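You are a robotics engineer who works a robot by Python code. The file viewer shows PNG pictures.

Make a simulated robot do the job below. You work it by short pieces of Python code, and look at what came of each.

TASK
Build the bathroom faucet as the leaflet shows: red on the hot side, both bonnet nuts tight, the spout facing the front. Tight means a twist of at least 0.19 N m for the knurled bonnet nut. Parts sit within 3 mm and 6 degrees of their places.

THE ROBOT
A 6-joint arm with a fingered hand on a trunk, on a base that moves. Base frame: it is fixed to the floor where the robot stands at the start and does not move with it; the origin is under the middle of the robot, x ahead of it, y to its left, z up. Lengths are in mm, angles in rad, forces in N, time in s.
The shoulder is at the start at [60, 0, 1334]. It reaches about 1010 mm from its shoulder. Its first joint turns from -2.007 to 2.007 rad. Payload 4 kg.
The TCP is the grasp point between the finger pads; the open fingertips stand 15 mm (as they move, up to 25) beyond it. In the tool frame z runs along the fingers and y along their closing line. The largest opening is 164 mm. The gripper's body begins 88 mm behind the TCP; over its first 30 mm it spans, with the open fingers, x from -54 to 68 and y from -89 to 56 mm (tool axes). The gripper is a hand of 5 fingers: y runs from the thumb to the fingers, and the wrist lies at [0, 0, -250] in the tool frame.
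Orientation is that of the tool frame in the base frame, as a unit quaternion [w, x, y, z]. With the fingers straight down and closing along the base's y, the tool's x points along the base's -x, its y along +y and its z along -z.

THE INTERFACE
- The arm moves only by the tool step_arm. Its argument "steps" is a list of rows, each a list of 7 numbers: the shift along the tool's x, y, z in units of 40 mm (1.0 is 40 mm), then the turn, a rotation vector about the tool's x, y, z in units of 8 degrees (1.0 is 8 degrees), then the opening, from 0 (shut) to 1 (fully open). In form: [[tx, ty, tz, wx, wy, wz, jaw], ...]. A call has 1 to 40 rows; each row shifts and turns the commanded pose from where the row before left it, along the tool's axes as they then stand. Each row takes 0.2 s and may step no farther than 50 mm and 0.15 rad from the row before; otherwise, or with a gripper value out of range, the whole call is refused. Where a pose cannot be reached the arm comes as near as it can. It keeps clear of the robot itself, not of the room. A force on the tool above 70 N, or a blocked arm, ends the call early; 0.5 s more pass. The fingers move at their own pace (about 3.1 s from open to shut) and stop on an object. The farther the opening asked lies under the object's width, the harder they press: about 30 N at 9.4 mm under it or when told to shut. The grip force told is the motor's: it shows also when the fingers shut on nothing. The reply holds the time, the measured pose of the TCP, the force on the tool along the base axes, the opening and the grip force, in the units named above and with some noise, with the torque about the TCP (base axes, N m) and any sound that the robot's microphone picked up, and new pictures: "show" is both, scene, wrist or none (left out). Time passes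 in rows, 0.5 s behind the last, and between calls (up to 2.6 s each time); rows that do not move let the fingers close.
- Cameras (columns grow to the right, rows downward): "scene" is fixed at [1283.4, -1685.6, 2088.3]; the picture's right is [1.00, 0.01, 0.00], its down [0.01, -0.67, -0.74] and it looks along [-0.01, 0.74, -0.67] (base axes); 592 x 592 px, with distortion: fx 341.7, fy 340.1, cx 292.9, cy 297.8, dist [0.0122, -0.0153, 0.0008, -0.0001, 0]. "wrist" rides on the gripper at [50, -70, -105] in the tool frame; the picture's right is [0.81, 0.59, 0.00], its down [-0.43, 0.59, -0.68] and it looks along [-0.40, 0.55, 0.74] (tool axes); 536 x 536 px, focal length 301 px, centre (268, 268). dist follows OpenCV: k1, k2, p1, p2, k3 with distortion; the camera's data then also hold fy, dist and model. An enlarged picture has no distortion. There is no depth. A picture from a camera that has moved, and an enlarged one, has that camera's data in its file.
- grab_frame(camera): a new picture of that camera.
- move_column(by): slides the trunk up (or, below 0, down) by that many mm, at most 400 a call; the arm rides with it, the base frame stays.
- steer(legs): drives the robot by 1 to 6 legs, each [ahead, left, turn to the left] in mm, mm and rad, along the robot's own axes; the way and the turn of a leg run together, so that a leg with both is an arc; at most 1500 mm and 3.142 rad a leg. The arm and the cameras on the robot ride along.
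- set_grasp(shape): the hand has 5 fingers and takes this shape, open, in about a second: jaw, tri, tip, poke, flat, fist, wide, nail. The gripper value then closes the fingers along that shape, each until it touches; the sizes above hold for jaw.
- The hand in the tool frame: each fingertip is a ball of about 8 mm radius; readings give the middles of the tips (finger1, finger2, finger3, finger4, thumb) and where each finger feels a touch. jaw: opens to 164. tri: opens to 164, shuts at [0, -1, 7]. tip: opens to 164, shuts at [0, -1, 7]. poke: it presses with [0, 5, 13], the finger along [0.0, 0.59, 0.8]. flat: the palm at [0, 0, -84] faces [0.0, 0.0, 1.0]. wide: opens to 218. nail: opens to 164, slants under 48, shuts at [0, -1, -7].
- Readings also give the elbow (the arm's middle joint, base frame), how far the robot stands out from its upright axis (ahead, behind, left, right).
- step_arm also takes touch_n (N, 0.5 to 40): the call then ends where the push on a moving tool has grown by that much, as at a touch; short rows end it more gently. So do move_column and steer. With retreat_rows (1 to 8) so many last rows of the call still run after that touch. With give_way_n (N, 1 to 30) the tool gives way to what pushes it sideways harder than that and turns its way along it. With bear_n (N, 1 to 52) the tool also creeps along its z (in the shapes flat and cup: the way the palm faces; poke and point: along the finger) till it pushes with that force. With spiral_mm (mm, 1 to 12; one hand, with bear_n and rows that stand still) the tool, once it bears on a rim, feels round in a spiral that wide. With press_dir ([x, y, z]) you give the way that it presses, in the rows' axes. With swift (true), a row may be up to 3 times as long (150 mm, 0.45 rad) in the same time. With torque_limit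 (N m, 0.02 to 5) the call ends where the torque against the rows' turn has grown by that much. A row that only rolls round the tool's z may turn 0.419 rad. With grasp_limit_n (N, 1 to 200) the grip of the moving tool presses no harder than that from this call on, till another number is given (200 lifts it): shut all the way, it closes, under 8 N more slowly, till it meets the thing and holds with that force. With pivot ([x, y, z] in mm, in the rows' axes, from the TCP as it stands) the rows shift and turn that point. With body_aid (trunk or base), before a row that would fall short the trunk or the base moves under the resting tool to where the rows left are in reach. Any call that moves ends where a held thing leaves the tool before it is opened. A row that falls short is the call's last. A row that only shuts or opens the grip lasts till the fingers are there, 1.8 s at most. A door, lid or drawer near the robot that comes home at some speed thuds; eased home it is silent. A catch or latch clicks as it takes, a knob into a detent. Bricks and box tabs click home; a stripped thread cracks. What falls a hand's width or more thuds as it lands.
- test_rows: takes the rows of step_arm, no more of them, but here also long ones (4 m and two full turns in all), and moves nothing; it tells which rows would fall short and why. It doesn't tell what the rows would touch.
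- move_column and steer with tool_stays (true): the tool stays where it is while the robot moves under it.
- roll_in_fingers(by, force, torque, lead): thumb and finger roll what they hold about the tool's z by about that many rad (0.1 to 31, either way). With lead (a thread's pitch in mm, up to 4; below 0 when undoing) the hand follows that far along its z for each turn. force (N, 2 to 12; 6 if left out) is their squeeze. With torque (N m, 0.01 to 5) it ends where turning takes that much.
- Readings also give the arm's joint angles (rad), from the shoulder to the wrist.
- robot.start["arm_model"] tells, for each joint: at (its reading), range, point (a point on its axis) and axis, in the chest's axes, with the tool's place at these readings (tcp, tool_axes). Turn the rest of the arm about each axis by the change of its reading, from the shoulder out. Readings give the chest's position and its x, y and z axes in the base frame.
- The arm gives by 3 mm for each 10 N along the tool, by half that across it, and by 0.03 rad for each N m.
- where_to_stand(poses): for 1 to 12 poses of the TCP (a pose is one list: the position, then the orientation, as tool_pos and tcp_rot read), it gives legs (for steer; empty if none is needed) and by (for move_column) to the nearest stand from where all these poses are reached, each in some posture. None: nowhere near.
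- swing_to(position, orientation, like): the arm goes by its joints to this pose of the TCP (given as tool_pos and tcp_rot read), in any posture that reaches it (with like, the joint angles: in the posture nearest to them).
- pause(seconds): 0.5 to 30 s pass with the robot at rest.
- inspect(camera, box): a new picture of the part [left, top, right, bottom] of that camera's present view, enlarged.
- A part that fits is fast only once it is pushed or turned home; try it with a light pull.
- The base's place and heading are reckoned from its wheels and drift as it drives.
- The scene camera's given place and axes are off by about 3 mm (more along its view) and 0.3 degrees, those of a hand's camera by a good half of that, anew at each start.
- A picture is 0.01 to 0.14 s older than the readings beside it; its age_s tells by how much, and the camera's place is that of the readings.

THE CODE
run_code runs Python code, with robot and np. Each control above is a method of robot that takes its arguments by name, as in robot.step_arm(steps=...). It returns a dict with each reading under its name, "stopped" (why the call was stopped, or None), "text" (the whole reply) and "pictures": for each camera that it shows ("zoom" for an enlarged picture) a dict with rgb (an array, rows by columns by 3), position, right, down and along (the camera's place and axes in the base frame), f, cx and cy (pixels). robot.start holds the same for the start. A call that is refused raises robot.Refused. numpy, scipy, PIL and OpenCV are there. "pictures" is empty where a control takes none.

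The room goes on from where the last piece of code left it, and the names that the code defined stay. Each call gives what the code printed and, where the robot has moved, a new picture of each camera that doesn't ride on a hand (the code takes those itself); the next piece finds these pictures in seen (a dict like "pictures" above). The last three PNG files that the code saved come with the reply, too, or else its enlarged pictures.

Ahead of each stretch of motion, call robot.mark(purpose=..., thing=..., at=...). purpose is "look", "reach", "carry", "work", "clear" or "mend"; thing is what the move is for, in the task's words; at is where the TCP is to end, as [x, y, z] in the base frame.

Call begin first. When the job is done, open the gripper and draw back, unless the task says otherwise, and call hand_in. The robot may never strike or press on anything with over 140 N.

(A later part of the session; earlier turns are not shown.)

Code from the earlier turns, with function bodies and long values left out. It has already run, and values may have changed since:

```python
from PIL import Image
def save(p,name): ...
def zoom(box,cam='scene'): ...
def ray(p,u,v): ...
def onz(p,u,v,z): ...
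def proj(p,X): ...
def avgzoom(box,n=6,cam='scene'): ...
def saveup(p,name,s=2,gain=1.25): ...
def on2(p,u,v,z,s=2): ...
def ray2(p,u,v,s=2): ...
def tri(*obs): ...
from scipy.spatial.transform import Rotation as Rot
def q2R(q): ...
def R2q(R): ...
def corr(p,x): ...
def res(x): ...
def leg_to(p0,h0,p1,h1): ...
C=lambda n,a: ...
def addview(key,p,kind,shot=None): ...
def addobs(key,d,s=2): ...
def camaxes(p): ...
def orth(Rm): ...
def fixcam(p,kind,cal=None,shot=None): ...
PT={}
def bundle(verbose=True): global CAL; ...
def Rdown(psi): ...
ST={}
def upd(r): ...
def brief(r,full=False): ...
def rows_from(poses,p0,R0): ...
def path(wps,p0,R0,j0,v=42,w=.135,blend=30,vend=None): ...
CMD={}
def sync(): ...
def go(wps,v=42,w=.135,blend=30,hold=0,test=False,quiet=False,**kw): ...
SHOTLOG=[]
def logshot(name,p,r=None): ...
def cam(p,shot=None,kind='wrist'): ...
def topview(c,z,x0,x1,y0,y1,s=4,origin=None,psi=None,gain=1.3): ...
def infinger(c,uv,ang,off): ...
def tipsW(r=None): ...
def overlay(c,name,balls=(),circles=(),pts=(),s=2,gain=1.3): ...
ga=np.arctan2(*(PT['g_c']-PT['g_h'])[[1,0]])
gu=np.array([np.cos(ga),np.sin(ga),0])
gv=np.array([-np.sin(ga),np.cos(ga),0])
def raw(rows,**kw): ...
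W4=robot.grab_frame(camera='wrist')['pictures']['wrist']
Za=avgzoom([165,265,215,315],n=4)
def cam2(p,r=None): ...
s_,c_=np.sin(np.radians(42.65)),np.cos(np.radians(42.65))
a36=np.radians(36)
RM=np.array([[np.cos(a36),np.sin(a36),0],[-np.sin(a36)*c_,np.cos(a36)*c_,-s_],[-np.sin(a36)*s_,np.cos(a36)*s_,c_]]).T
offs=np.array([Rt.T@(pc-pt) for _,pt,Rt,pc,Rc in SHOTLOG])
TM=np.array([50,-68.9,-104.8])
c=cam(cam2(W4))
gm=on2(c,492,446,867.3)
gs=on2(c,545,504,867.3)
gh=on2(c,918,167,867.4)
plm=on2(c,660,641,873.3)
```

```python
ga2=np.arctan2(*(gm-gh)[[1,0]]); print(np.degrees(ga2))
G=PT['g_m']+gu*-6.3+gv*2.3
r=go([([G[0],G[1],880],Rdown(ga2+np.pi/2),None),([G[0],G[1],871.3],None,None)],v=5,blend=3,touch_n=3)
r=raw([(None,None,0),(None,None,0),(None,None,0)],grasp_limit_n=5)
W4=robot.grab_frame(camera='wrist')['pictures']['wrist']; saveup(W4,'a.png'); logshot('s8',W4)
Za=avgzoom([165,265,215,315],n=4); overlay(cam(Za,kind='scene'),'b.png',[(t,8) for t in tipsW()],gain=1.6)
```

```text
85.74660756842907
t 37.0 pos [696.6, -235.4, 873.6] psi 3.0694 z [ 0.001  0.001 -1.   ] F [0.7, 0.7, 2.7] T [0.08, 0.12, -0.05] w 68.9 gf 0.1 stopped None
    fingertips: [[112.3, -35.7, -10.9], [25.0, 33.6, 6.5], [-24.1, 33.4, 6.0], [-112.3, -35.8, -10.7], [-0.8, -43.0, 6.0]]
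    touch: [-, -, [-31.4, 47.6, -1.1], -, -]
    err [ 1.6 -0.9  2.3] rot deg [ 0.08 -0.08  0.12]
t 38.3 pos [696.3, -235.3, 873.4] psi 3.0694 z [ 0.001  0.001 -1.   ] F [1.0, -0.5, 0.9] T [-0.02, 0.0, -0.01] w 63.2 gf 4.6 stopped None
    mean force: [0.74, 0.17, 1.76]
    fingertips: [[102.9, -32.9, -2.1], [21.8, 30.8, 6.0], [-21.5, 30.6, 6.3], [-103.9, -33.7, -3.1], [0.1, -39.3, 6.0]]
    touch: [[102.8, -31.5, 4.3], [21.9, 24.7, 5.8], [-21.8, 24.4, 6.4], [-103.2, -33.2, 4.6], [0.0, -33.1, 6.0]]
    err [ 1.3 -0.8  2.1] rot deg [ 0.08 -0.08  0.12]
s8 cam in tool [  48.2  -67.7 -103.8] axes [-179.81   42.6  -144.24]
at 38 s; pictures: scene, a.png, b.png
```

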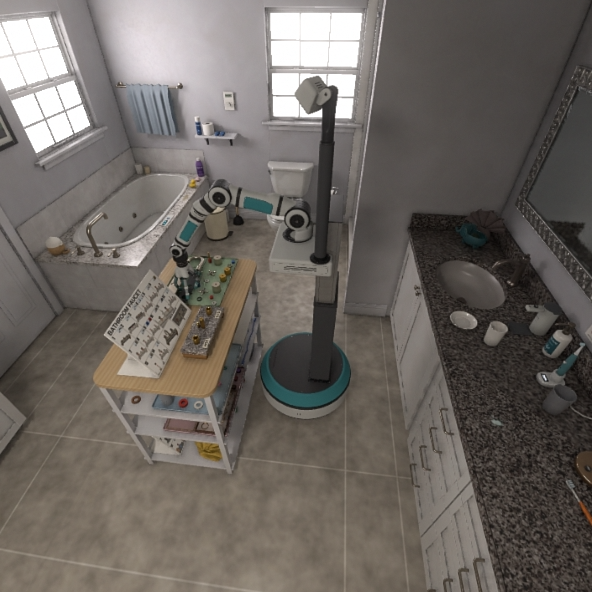

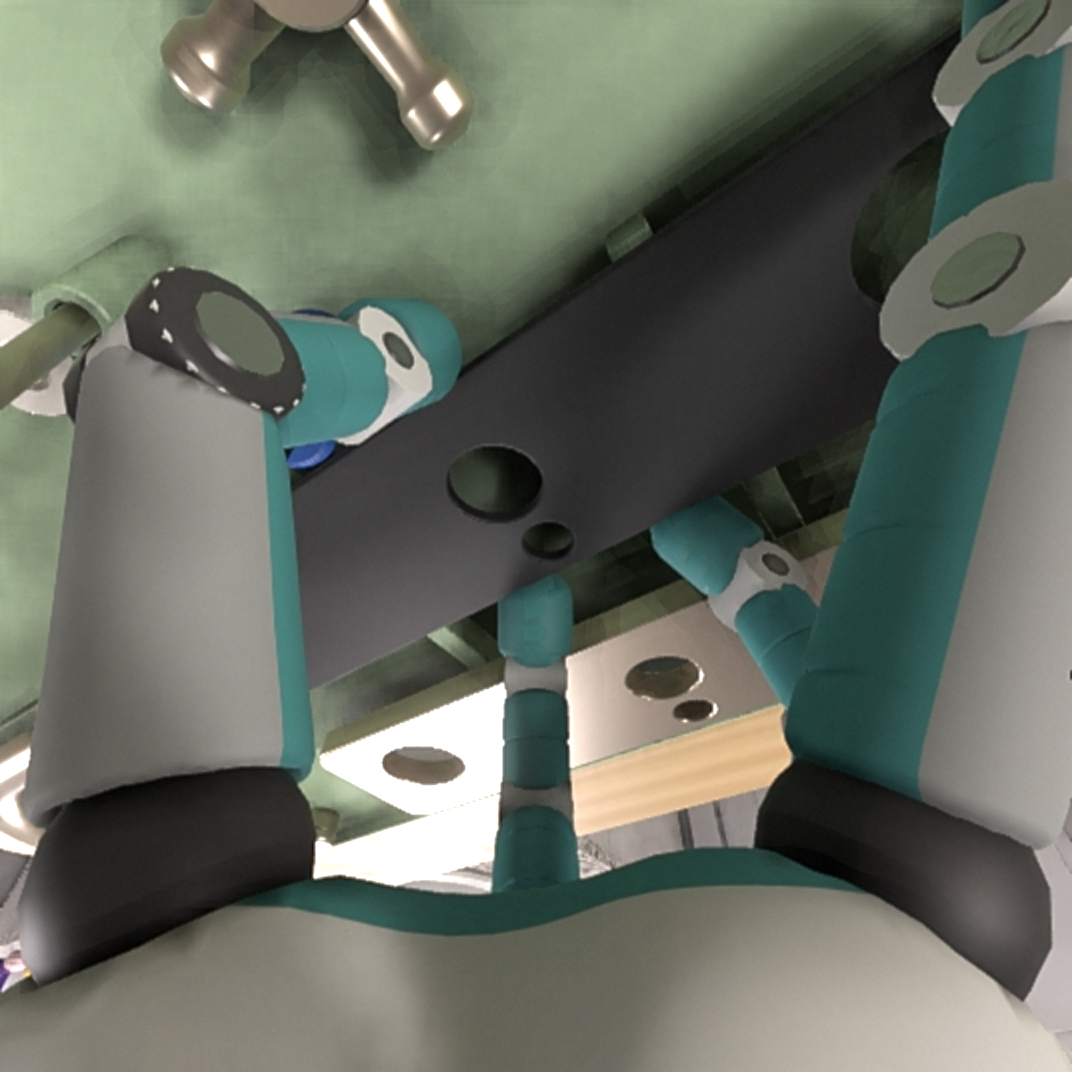

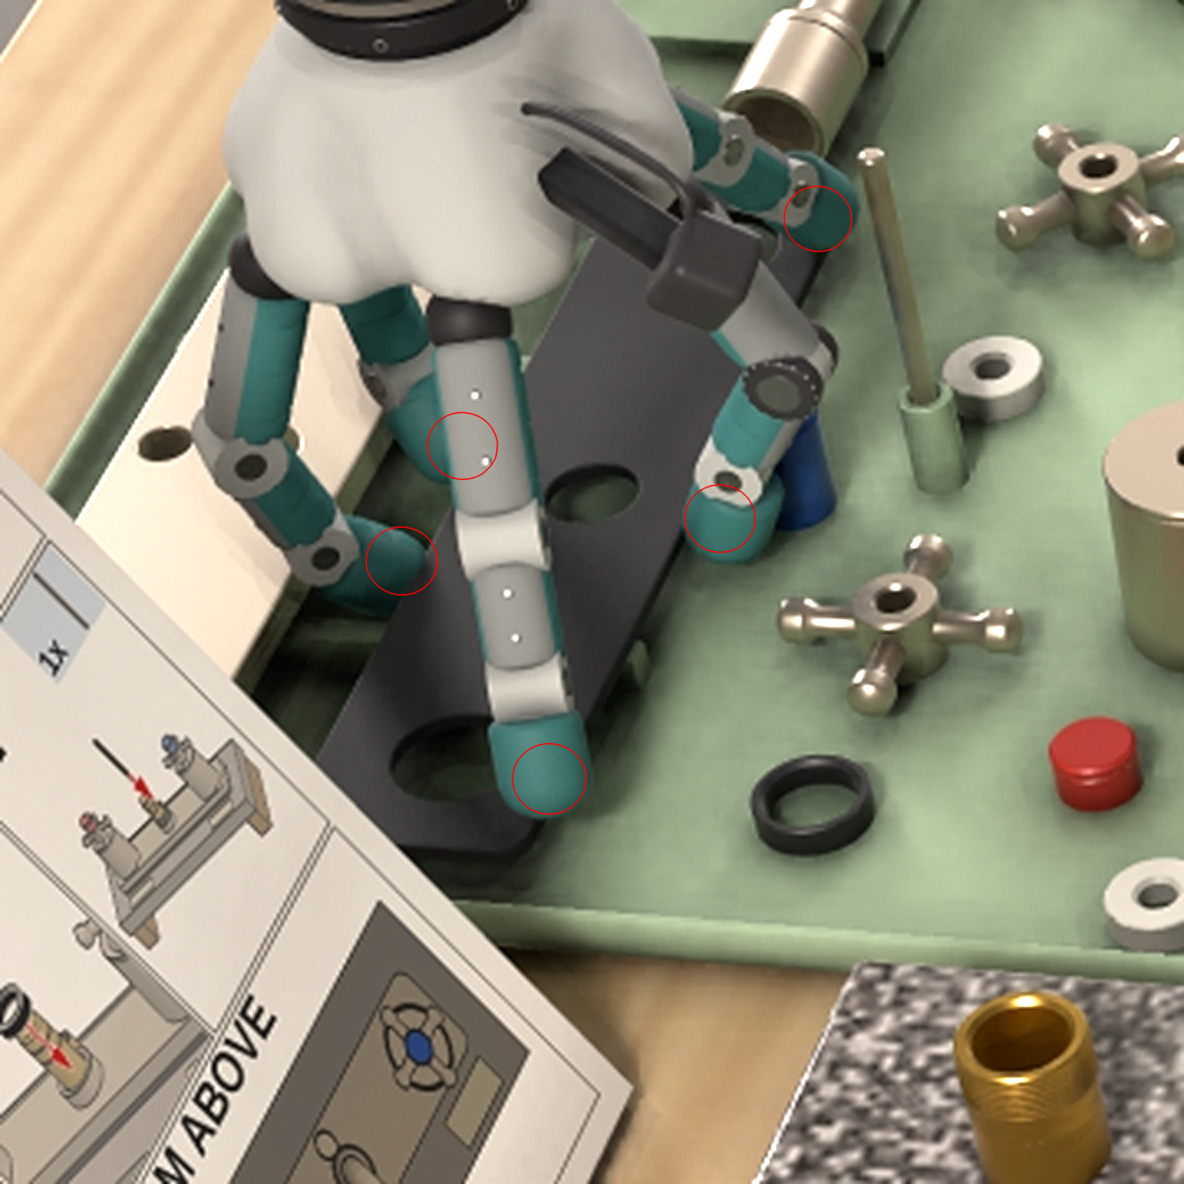

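```python
robot.mark(purpose='carry',thing='gasket',at=[852,-582,905])
r=go([(CMD['p']+[0,0,18],None,None)],v=7,hold=3)
W4=robot.grab_frame(camera='wrist')['pictures']['wrist']; saveup(W4,'a.png'); logshot('s9',W4)
```

```text
t 39.8 pos [694.8, -233.6, 885.7] psi 3.0694 z [ 0.003 -0.    -1.   ] F [-0.1, -0.3, 0.8] T [-0.02, 0.01, 0.01] w 46.9 gf 0.1 stopped stopped in row 5: the held thing left the tool; the commanded pose is now the measured one
    fingertips: [[111.7, -35.3, -9.9], [19.5, 26.1, 7.1], [-18.5, 24.9, 5.8], [-110.4, -35.0, -8.3], [0.0, -31.3, 7.4]]
    stopped in row 5: the held thing left the tool; the commanded pose is now the measured one
    err [-0.2  0.9 -3.6] rot deg [-0.01 -0.16  0.12]
s9 cam in tool [  50.3  -69.  -105.5] axes [-179.96   42.6  -144.16]
at 40 s; pictures: scene, a.png
```

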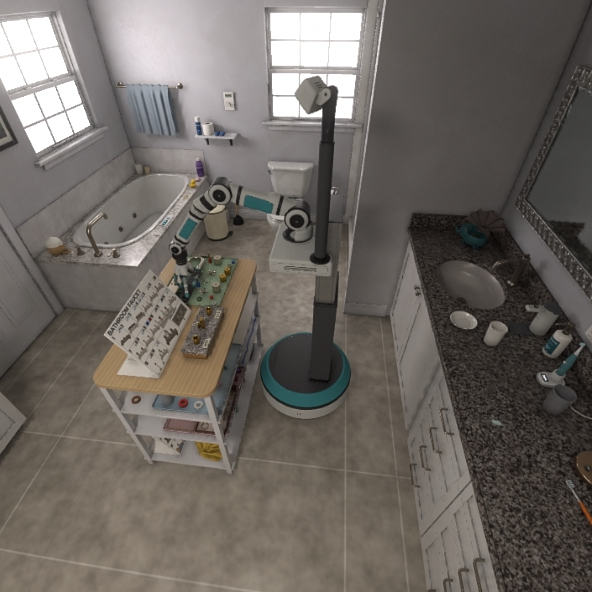

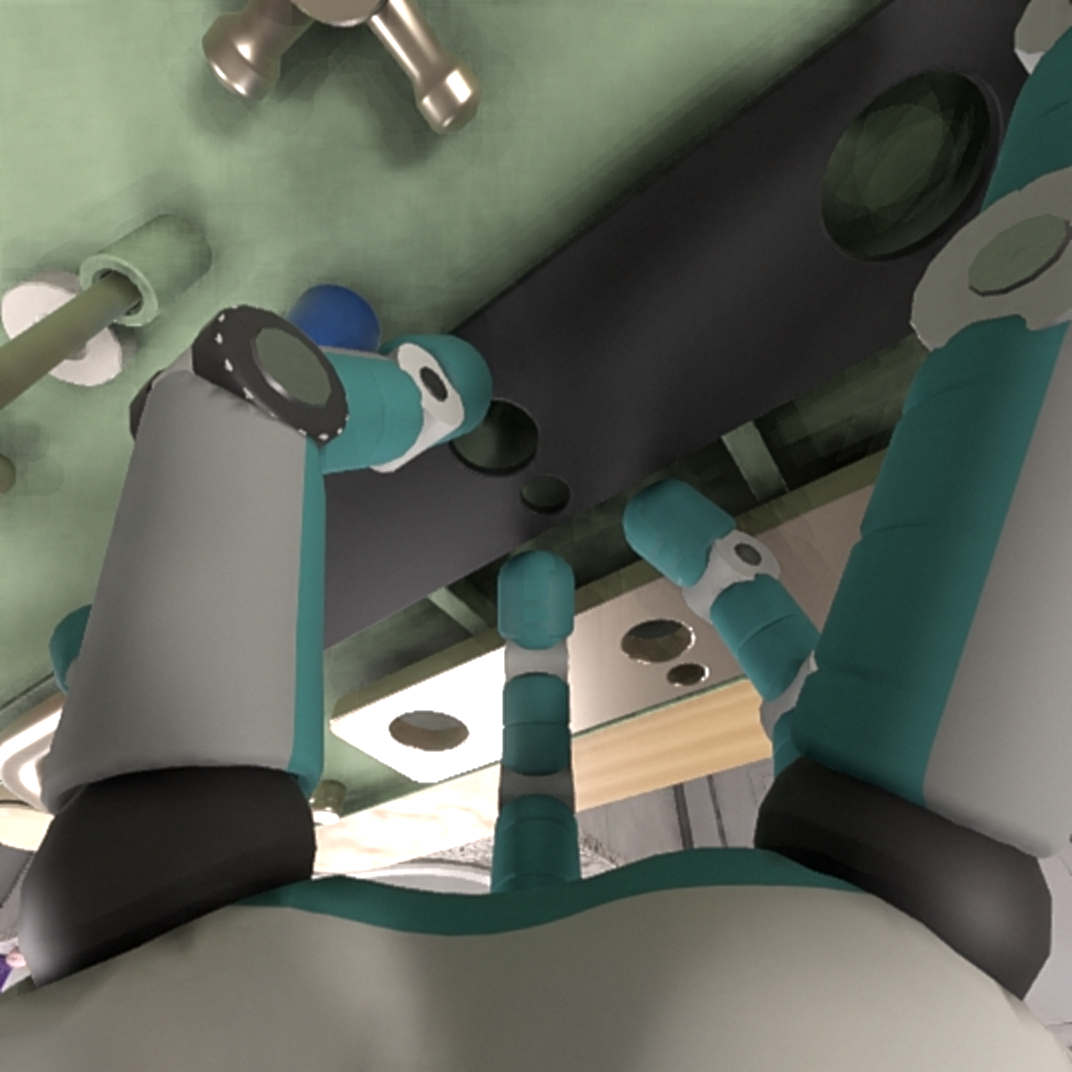

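```python
sync(); CMD['j']=0
Za=avgzoom([165,265,215,315],n=4); overlay(cam(Za,kind='scene'),'b.png',[(t,8) for t in tipsW()],gain=1.6)
c=cam(cam2(W4))
im=topview(c,868.3,-130,60,-70,90,5,PT['g_m'],ga,1.8); Image.fromarray(im).save('a.png')
```

```text
at 41 s; pictures: b.png, a.png
```

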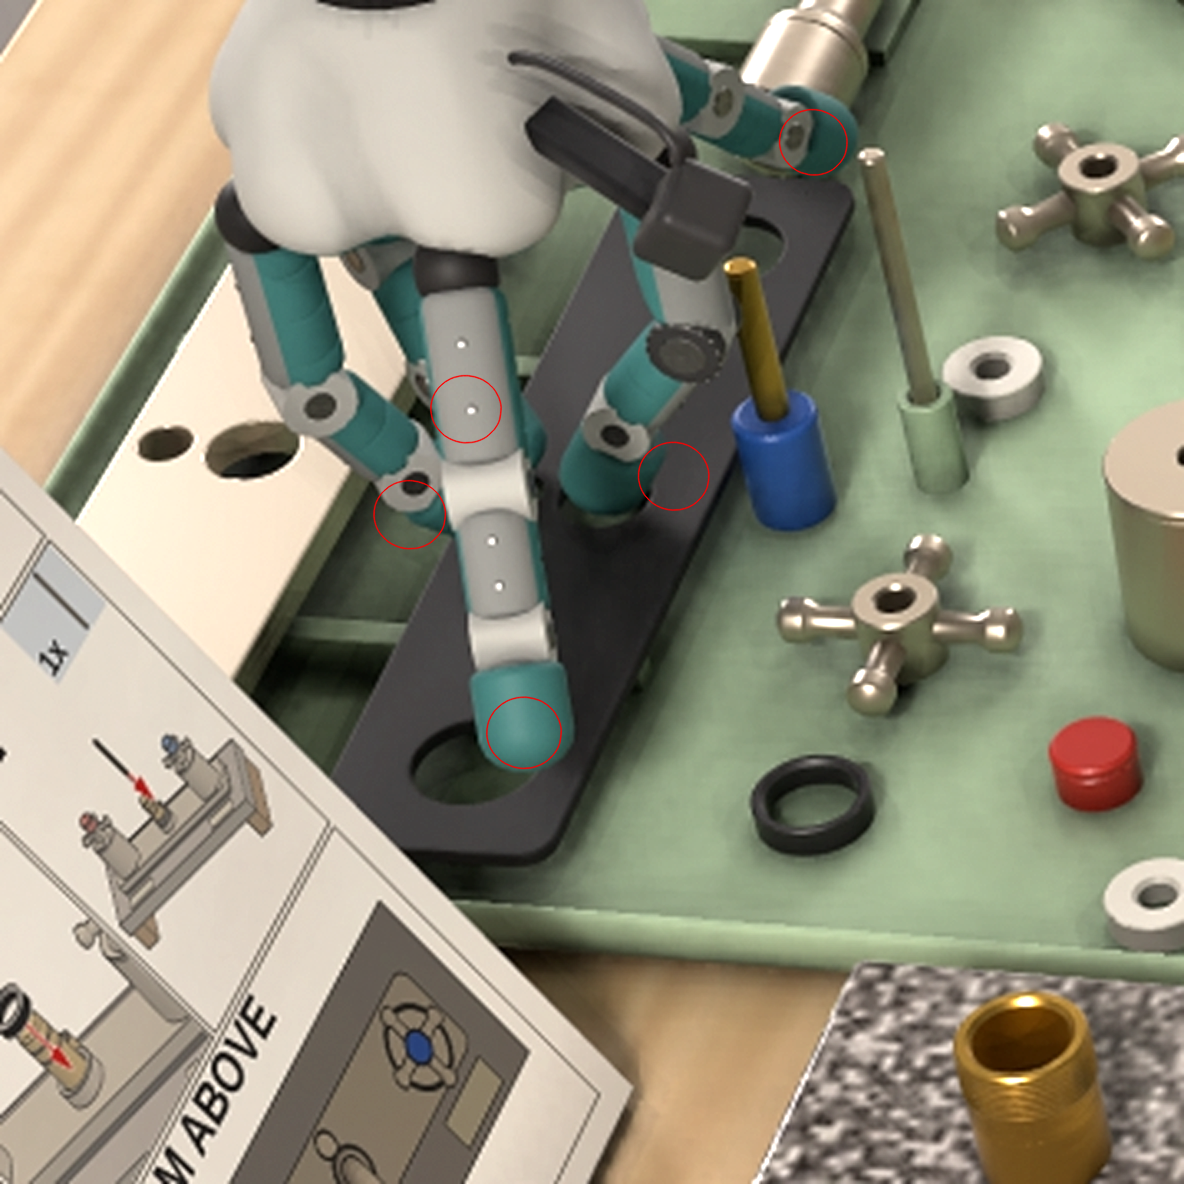

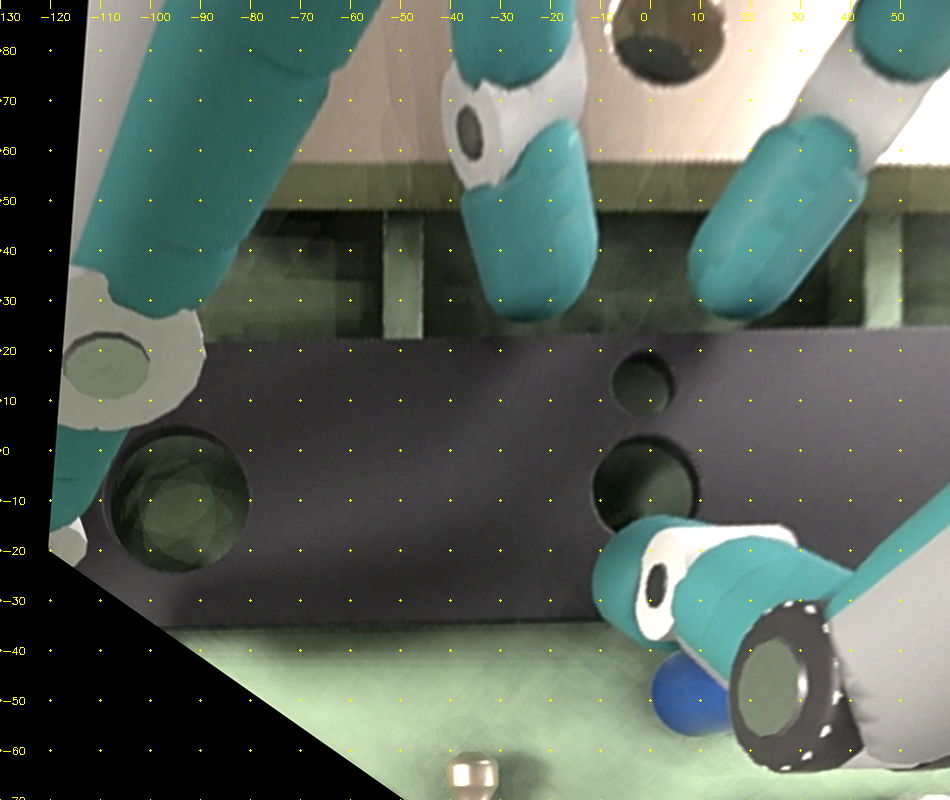

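```python
robot.mark(purpose='mend',thing='gasket (slipped back on its rails)',at=[699,-235,871])
ga2=ga+np.radians(1.3); G=PT['g_m']+gu*-6.8+gv*-1.2
r=go([([G[0],G[1],900],Rdown(ga2+np.pi/2),20)],v=12)
r=upd(robot.set_grasp(shape='nail')); brief(r); CMD['j']=1.
r=raw([(None,None,71)])
```

```text
t 42.2 pos [699.2, -235.3, 900.2] psi 3.0694 z [ 0.001  0.001 -1.   ] F [-0.7, -0.1, -0.4] T [-0.04, 0.01, -0.02] w 17.7 gf 0.0 stopped None
    fingertips: [[112.5, -36.6, -9.7], [9.9, 14.7, 6.3], [-10.0, 13.4, 6.4], [-111.2, -36.1, -8.1], [0.4, -17.9, 6.6]]
    err [0.8 0.  0.2] rot deg [ 0.08 -0.08 -0.25]
t 43.1 pos [699.4, -235.3, 899.9] psi 3.0694 z [ 0.003 -0.    -1.   ] F [0.4, -0.6, 0.3] T [-0.01, 0.01, 0.03] w 154.9 gf 0.1 stopped None
    fingertips: [[112.5, -36.6, -9.7], [50.5, 70.3, 7.6], [-52.1, 70.6, 6.9], [-111.2, -36.1, -8.1], [-0.4, -89.1, 7.7]]
t 45.7 pos [699.4, -235.3, 899.9] psi 3.0694 z [ 0.003 -0.    -1.   ] F [-0.4, -0.1, -0.4] T [-0.01, 0.03, -0.01] w 70.9 gf 0.1 stopped None
    mean force: [-0.09, 0.02, 0.05]
    fingertips: [[111.9, -35.7, -10.7], [25.9, 34.0, 6.2], [-25.1, 33.8, 6.4], [-111.2, -36.1, -8.1], [-0.2, -44.4, 6.4]]
    err [ 1.   0.  -0.1] rot deg [-0.01 -0.16 -0.25]
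at 46 s; pictures: scene
```

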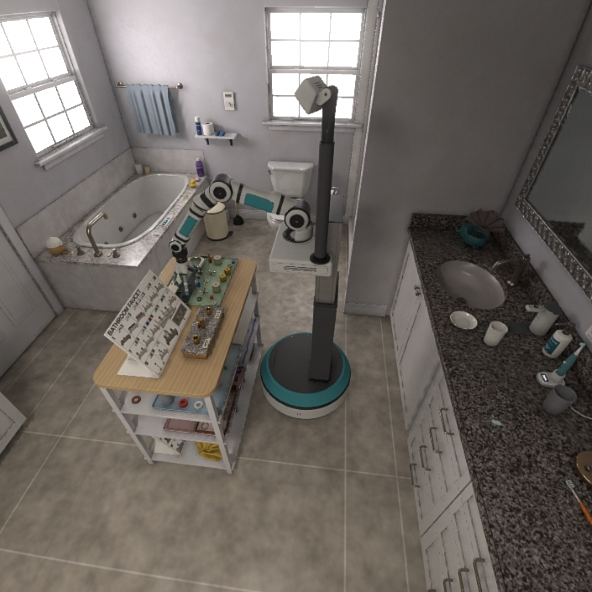

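```python
r=go([(CMD['p']+[-.8,0,-20],None,None),(CMD['p']+[-.8,0,-33],None,None)],v=5,blend=3,touch_n=2)
W4=robot.grab_frame(camera='wrist')['pictures']['wrist']; saveup(W4,'a.png'); logshot('s10',W4)
```

```text
t 48.0 pos [698.4, -236.5, 871.1] psi 3.0694 z [ 0.001  0.001 -1.   ] F [0.7, -0.6, 0.6] T [0.06, 0.03, 0.02] w 70.8 gf 0.0 stopped stopped in row 9: the force on the tool changed by as much as was asked; the commanded pose now lies on the row's line, as far along as the tool got
    fingertips: [[111.2, -35.8, -9.4], [26.8, 35.2, 5.5], [-27.0, 35.1, 6.1], [-113.4, -36.9, -11.1], [-0.2, -44.4, 6.4]]
    touch: [-, -, [-33.3, 50.4, -1.6], -, -]
    stopped in row 9: the force on the tool changed by as much as was asked; the commanded pose now lies on the row's line, as far along as the tool got
    err [ 0.8 -1.2  4.1] rot deg [ 0.08 -0.08 -0.25]
s10 cam in tool [  48.9  -66.9 -104.8] axes [ 179.95   42.53 -143.99]
at 48 s; pictures: scene, a.png
```

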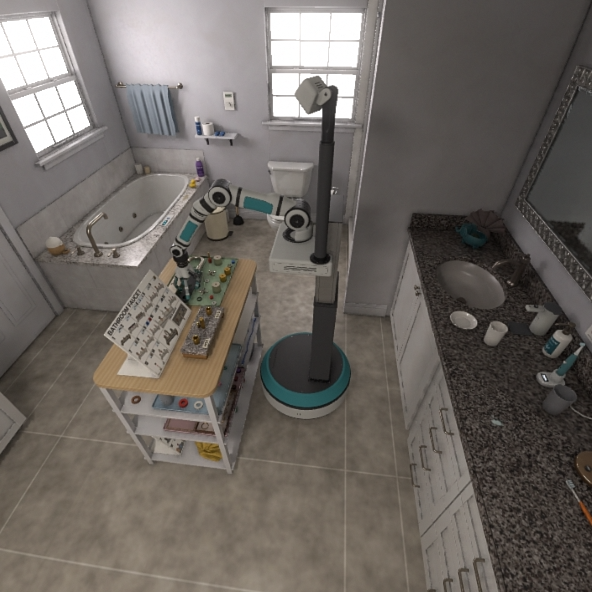

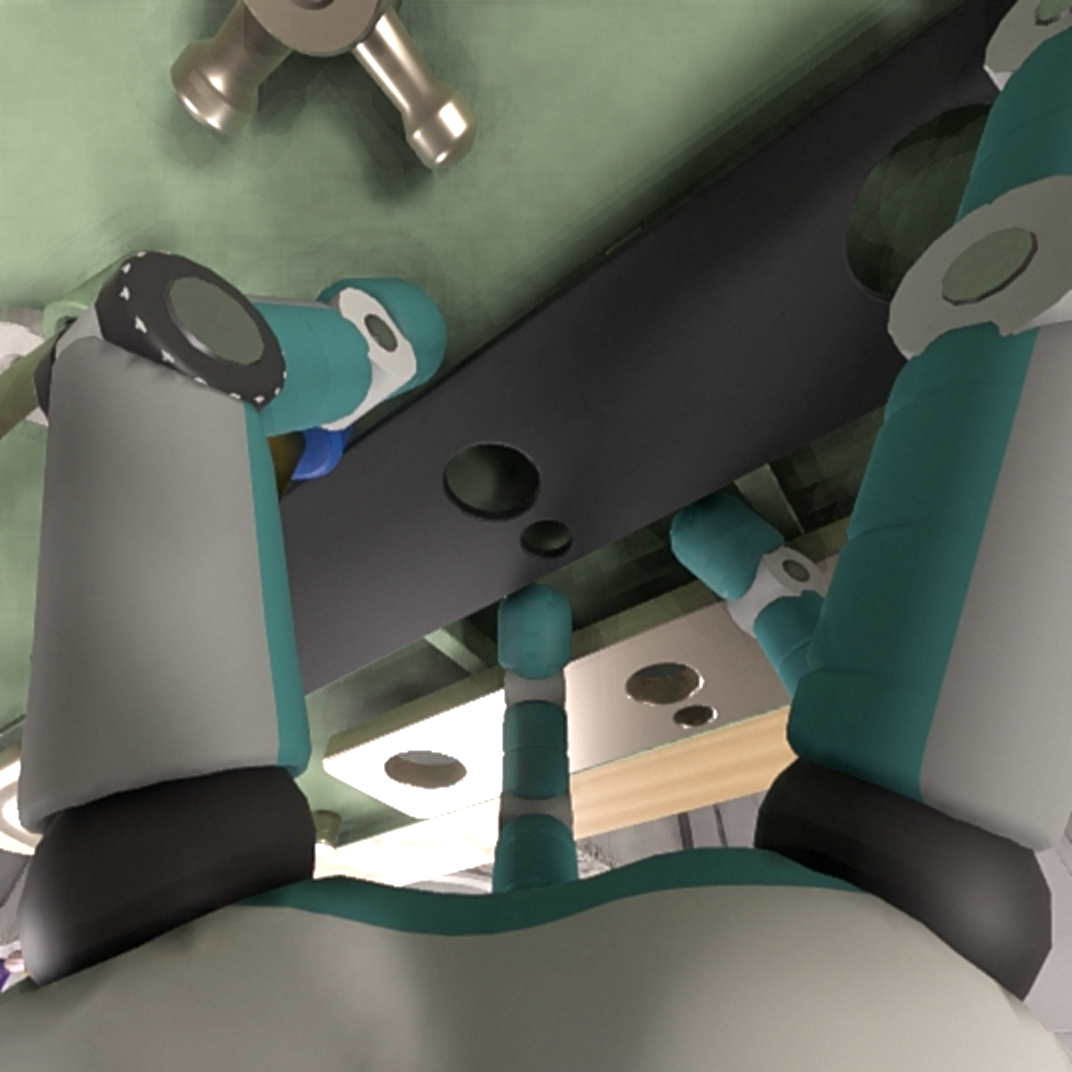

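```python
CMD['p'][2]=ST['p'][2]-0.3
r=raw([([.5,0,-.5],None,65),([0,0,-.5],None,60),(None,None,60),(None,None,60),(None,None,60)],grasp_limit_n=5)
W4=robot.grab_frame(camera='wrist')['pictures']['wrist']; saveup(W4,'a.png'); logshot('s11',W4)
```

```text
t 50.1 pos [698.2, -236.4, 873.1] psi 3.0681 z [ 0.007 -0.002 -1.   ] F [0.5, 0.2, 3.7] T [0.0, -0.13, -0.02] w 68.6 gf 5.3 stopped None
    mean force: [0.38, -0.21, 3.22]
    fingertips: [[100.4, -33.2, -0.5], [21.9, 32.1, 3.7], [-22.8, 33.2, 4.3], [-100.7, -32.9, -2.0], [-0.1, -39.2, 3.6]]
    touch: [[100.5, -32.7, 5.3], [22.2, 24.9, 3.9], [-23.1, 24.6, 4.3], [-100.9, -32.6, 5.8], [-0.5, -32.6, 4.6]]
    err [ 0.1 -1.1  3.3] rot deg [-0.09 -0.4  -0.33]
s11 cam in tool [  49.7  -70.2 -103.1] axes [-179.9    42.61 -144.12]
at 50 s; pictures: scene, a.png
```

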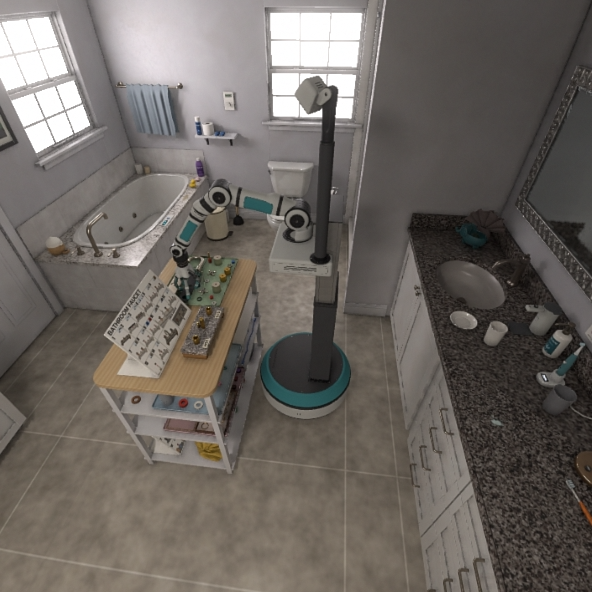

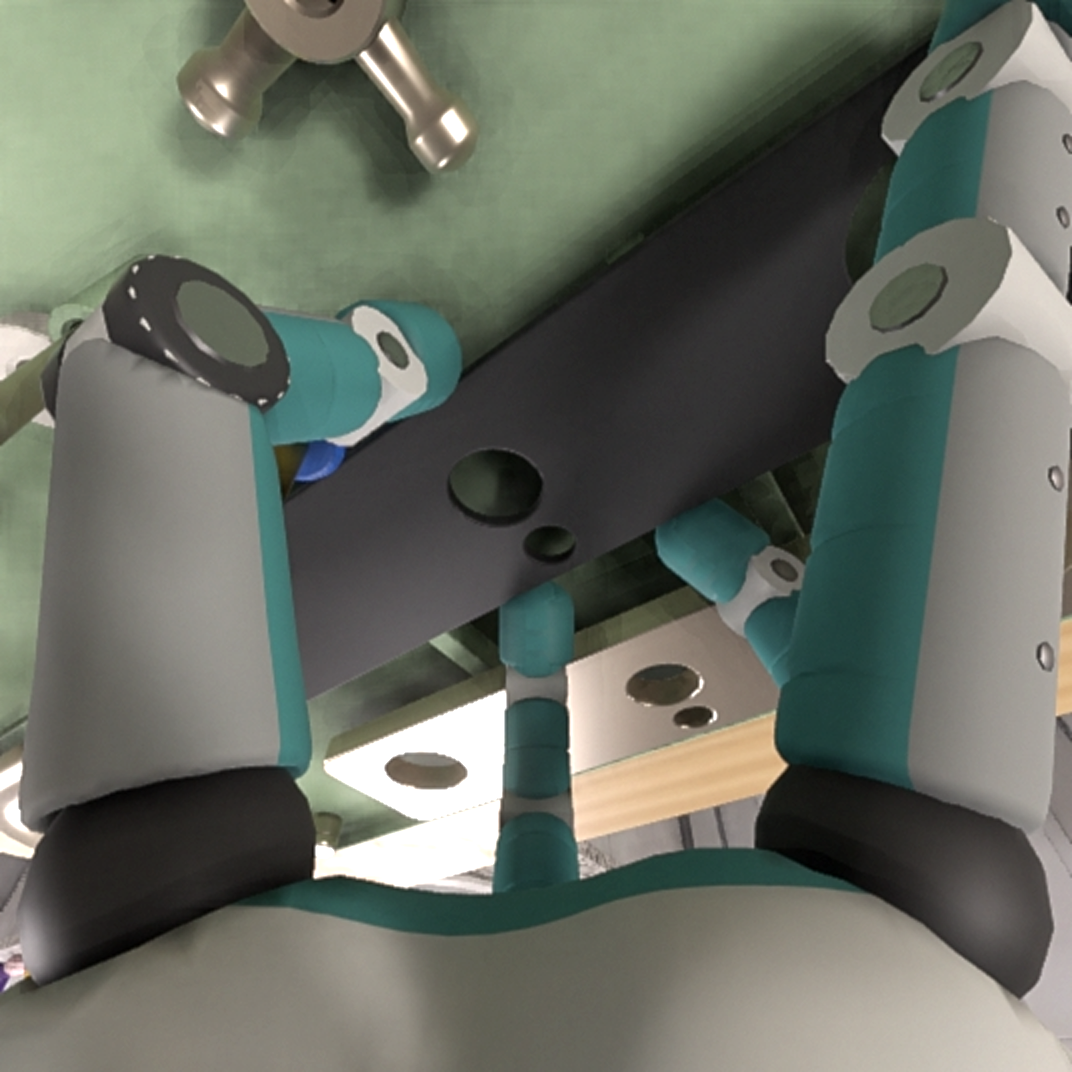

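```python
r=raw([([0,0,-1.5],None,60),([0,0,-1.5],None,60),([0,0,-1.5],None,60),(None,None,60),(None,None,60)],touch_n=9)
W5=robot.grab_frame(camera='wrist')['pictures']['wrist']; saveup(W5,'a.png'); logshot('s12',W5)
Za=avgzoom([170,275,200,305],n=4); overlay(cam(Za,kind='scene'),'b.png',[(t,8) for t in tipsW()],gain=1.6)
```

```text
t 51.5 pos [697.0, -236.9, 871.7] psi 3.0694 z [ 0.011 -0.    -1.   ] F [0.9, -0.3, 10.5] T [-0.03, -0.35, -0.03] w 68.5 gf 4.8 stopped None
    mean force: [0.49, -0.85, 10.45]
    fingertips: [[102.1, -34.4, -1.8], [21.9, 32.1, 3.7], [-22.8, 33.2, 4.3], [-100.7, -32.9, -2.0], [-0.1, -39.2, 3.6]]
    touch: [[102.0, -32.8, 4.1], [23.1, 25.2, 3.5], [-22.9, 25.5, 4.6], [-100.8, -33.0, 4.1], [0.5, -33.1, 4.0]]
    err [-1.1 -1.6  6.4] rot deg [-0.02 -0.65 -0.25]
s12 cam in tool [  49.4  -69.2 -105.7] axes [-179.97   42.59 -144.08]
at 52 s; pictures: scene, a.png, b.png
```

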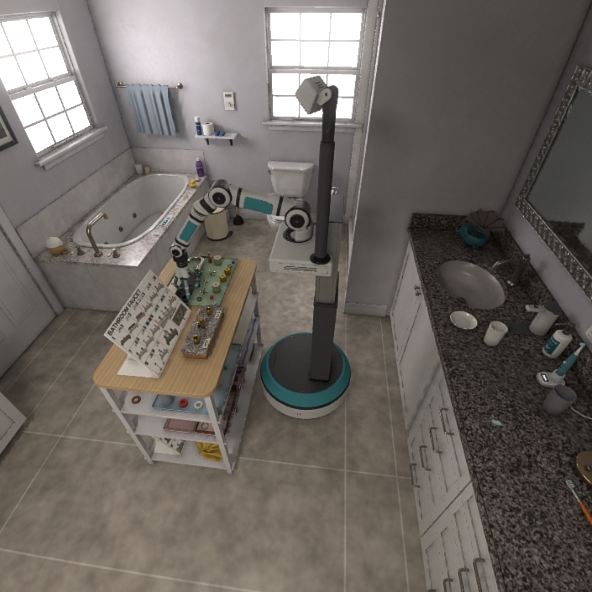

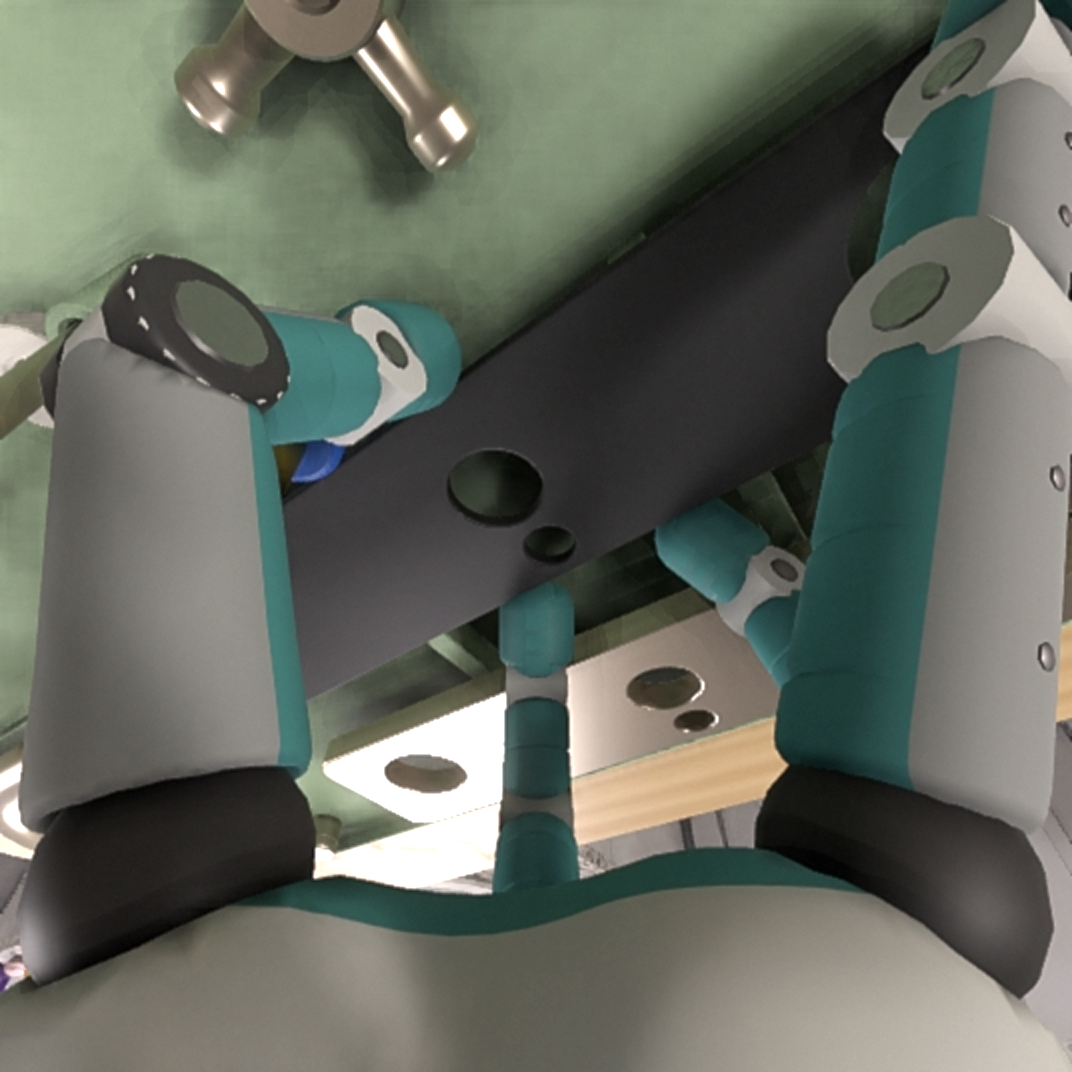

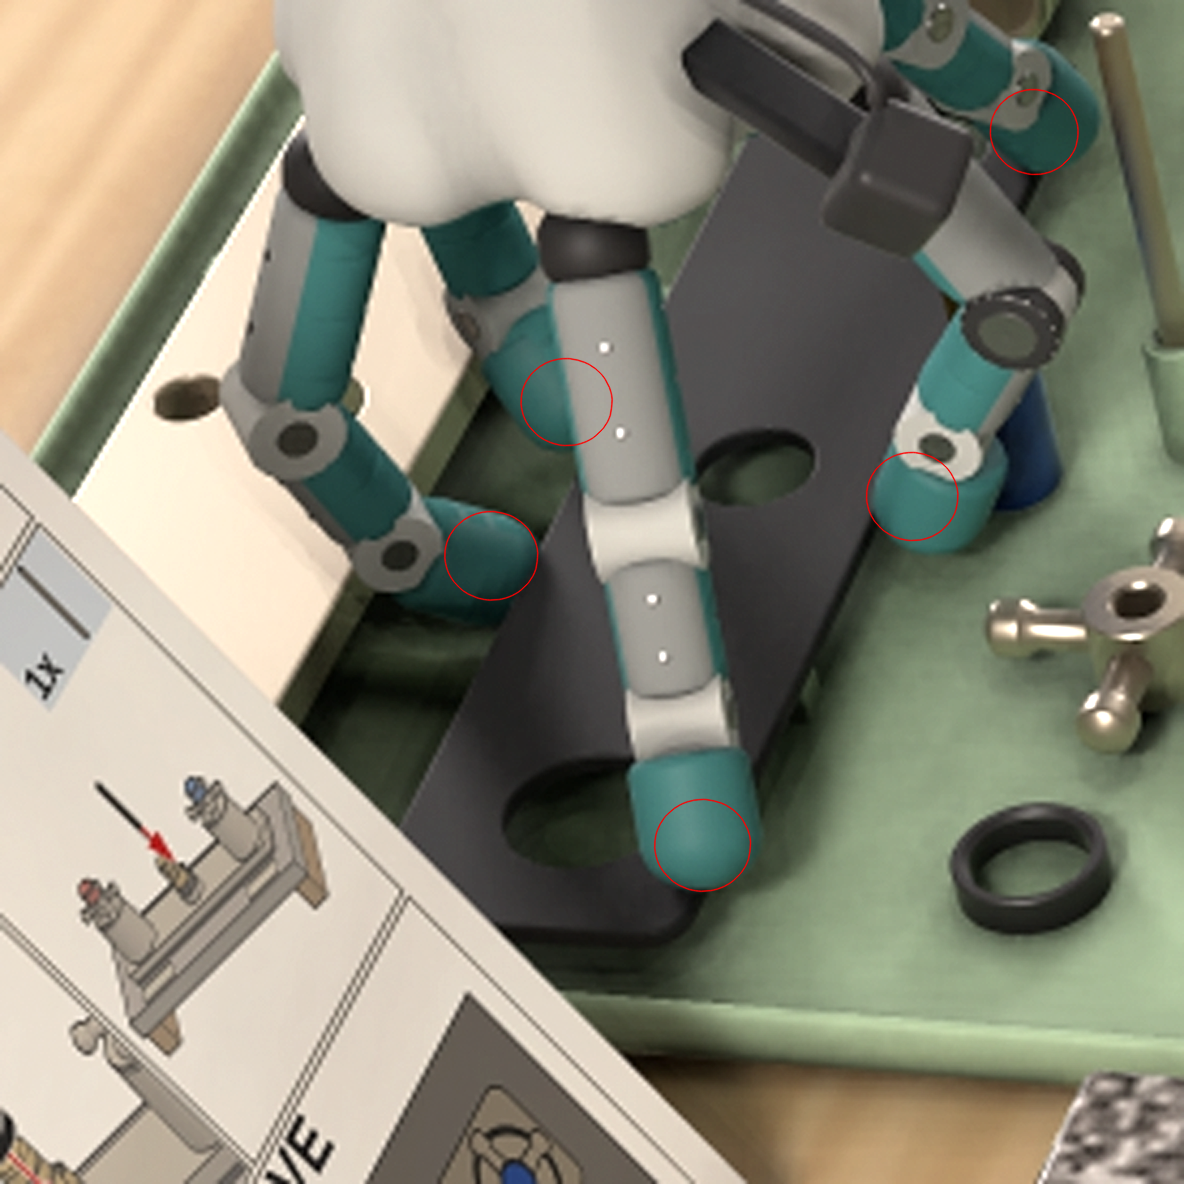

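```python
r=raw([([0,0,2],None,60),([0,0,2],None,60),([0,0,1.5],None,60),(None,None,60),(None,None,60)])
W6=robot.grab_frame(camera='wrist')['pictures']['wrist']; logshot('s13',W6)
Wg=avgzoom([190,190,330,330],cam='wrist',n=6)
def toolcam(p):
    q=dict(p); q['position']=TM.copy(); q['right'],q['down'],q['along']=RM.T; return fixcam(q,'wrist')
overlay(toolcam(Wg),'a.png',[(np.array(t),8) for t in r['fingertips']],gain=2)
Za=avgzoom([170,275,200,305],n=4); overlay(cam(Za,kind='scene'),'b.png',[(t,8) for t in tipsW()],gain=1.6)
```

```text
t 52.8 pos [698.9, -236.8, 873.8] psi 3.0723 z [ 0.006  0.003 -1.   ] F [-0.7, -0.2, 3.9] T [0.08, -0.14, 0.03] w 68.1 gf 5.0 stopped None
    mean force: [-0.48, 0.48, 2.82]
    fingertips: [[99.9, -32.7, -0.8], [21.9, 32.1, 3.7], [-22.8, 33.2, 4.3], [-99.3, -32.9, 0.1], [-0.1, -39.2, 3.6]]
    touch: [[99.7, -33.7, 6.6], [22.6, 25.0, 3.8], [-22.5, 25.5, 3.9], [-99.4, -32.0, 6.2], [-0.4, -33.8, 5.5]]
    err [ 0.8 -1.5  3. ] rot deg [ 0.15 -0.33 -0.09]
s13 cam in tool [  50.4  -68.2 -105.4] axes [-179.86   42.54 -143.97]
at 53 s; pictures: scene, a.png, b.png
```

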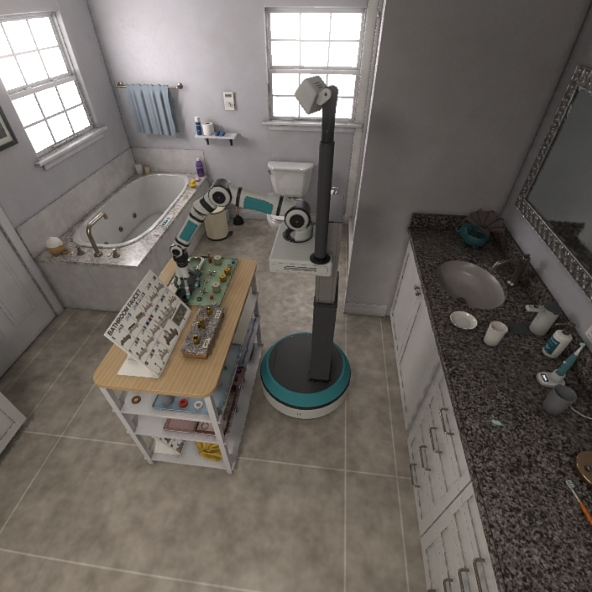

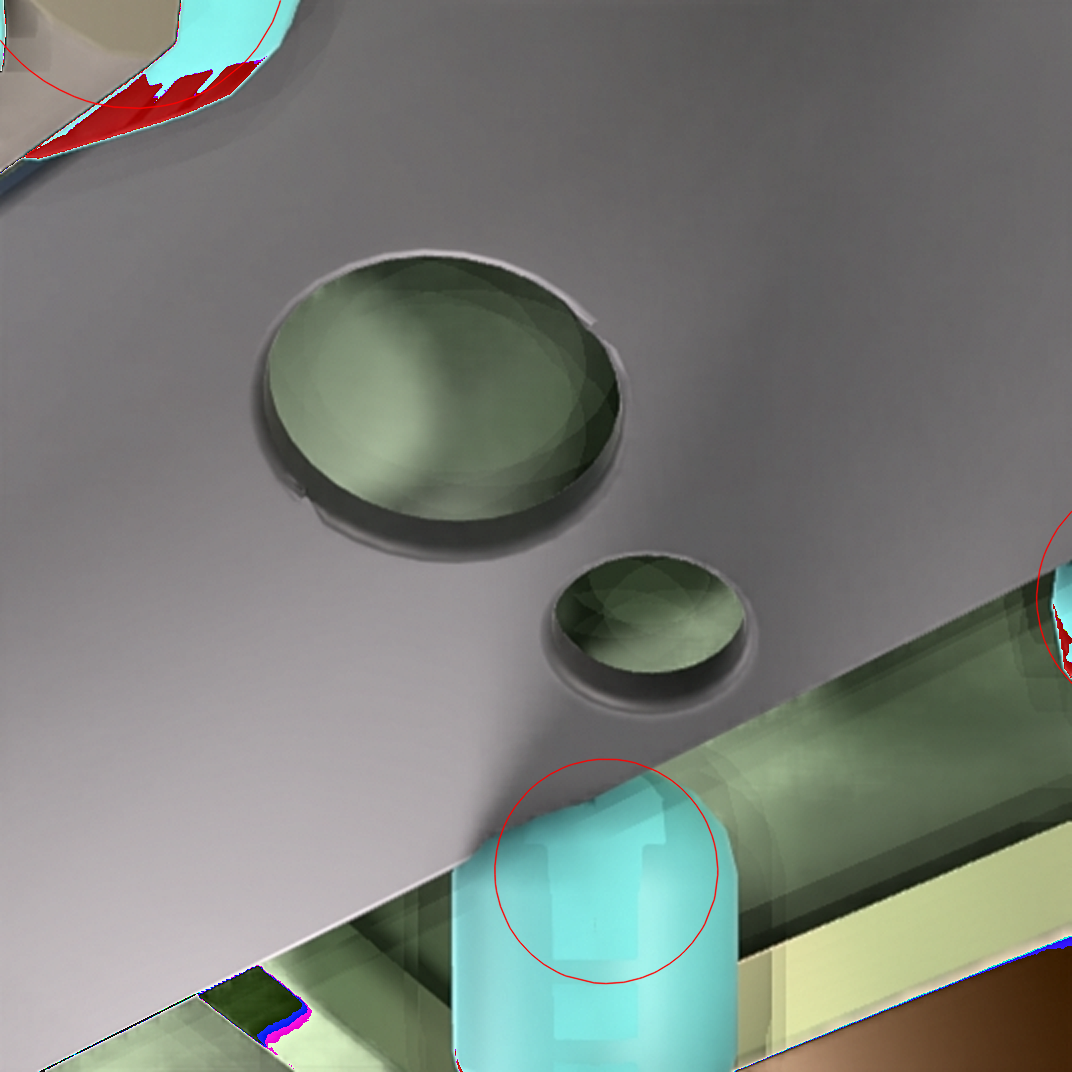

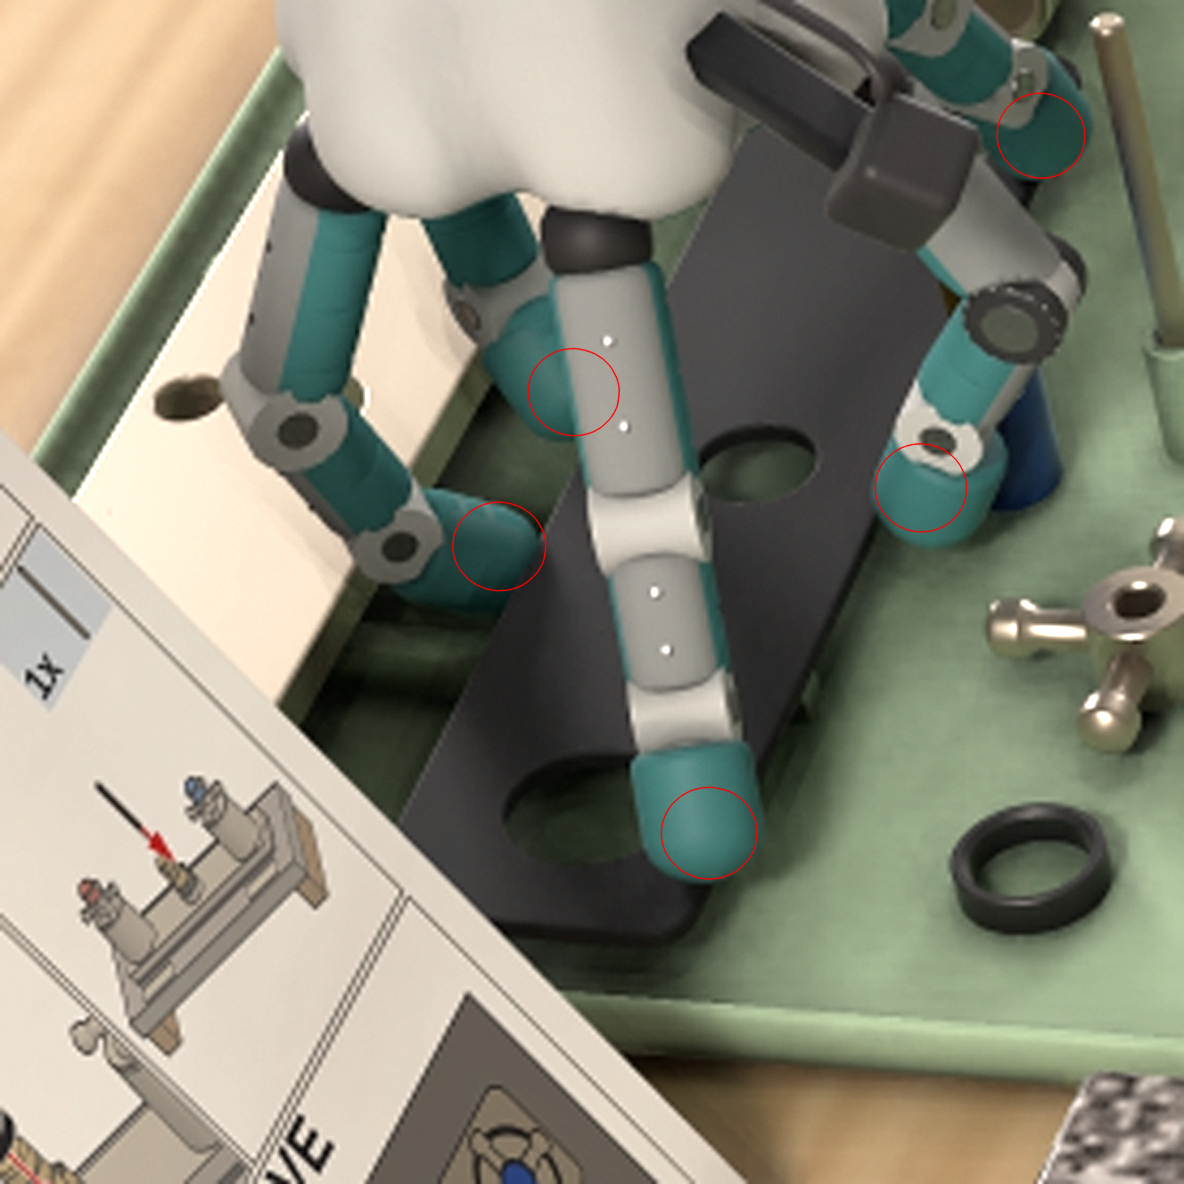

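```python
r=raw([([0,0,-.5],None,60),(None,None,60),(None,None,60),(None,None,60),(None,None,60),(None,None,60)],grasp_limit_n=2)
```

```text
t 54.2 pos [698.6, -237.2, 870.9] psi 3.0694 z [ 0.006 -0.    -1.   ] F [-1.1, -0.5, 0.9] T [0.04, -0.02, -0.03] w 68.2 gf 1.8 stopped None
    mean force: [-0.47, -0.44, 1.7]
    fingertips: [[105.0, -34.5, -4.5], [24.2, 32.1, 4.4], [-24.1, 31.7, 3.6], [-104.0, -34.2, -2.7], [0.3, -40.3, 4.3]]
    touch: [-, [24.1, 25.3, 3.8], [-24.0, 26.1, 4.4], -, [0.0, -33.3, 4.4]]
    err [ 0.5 -1.9  0.6] rot deg [-0.01 -0.32 -0.25]
at 54 s; pictures: scene
```

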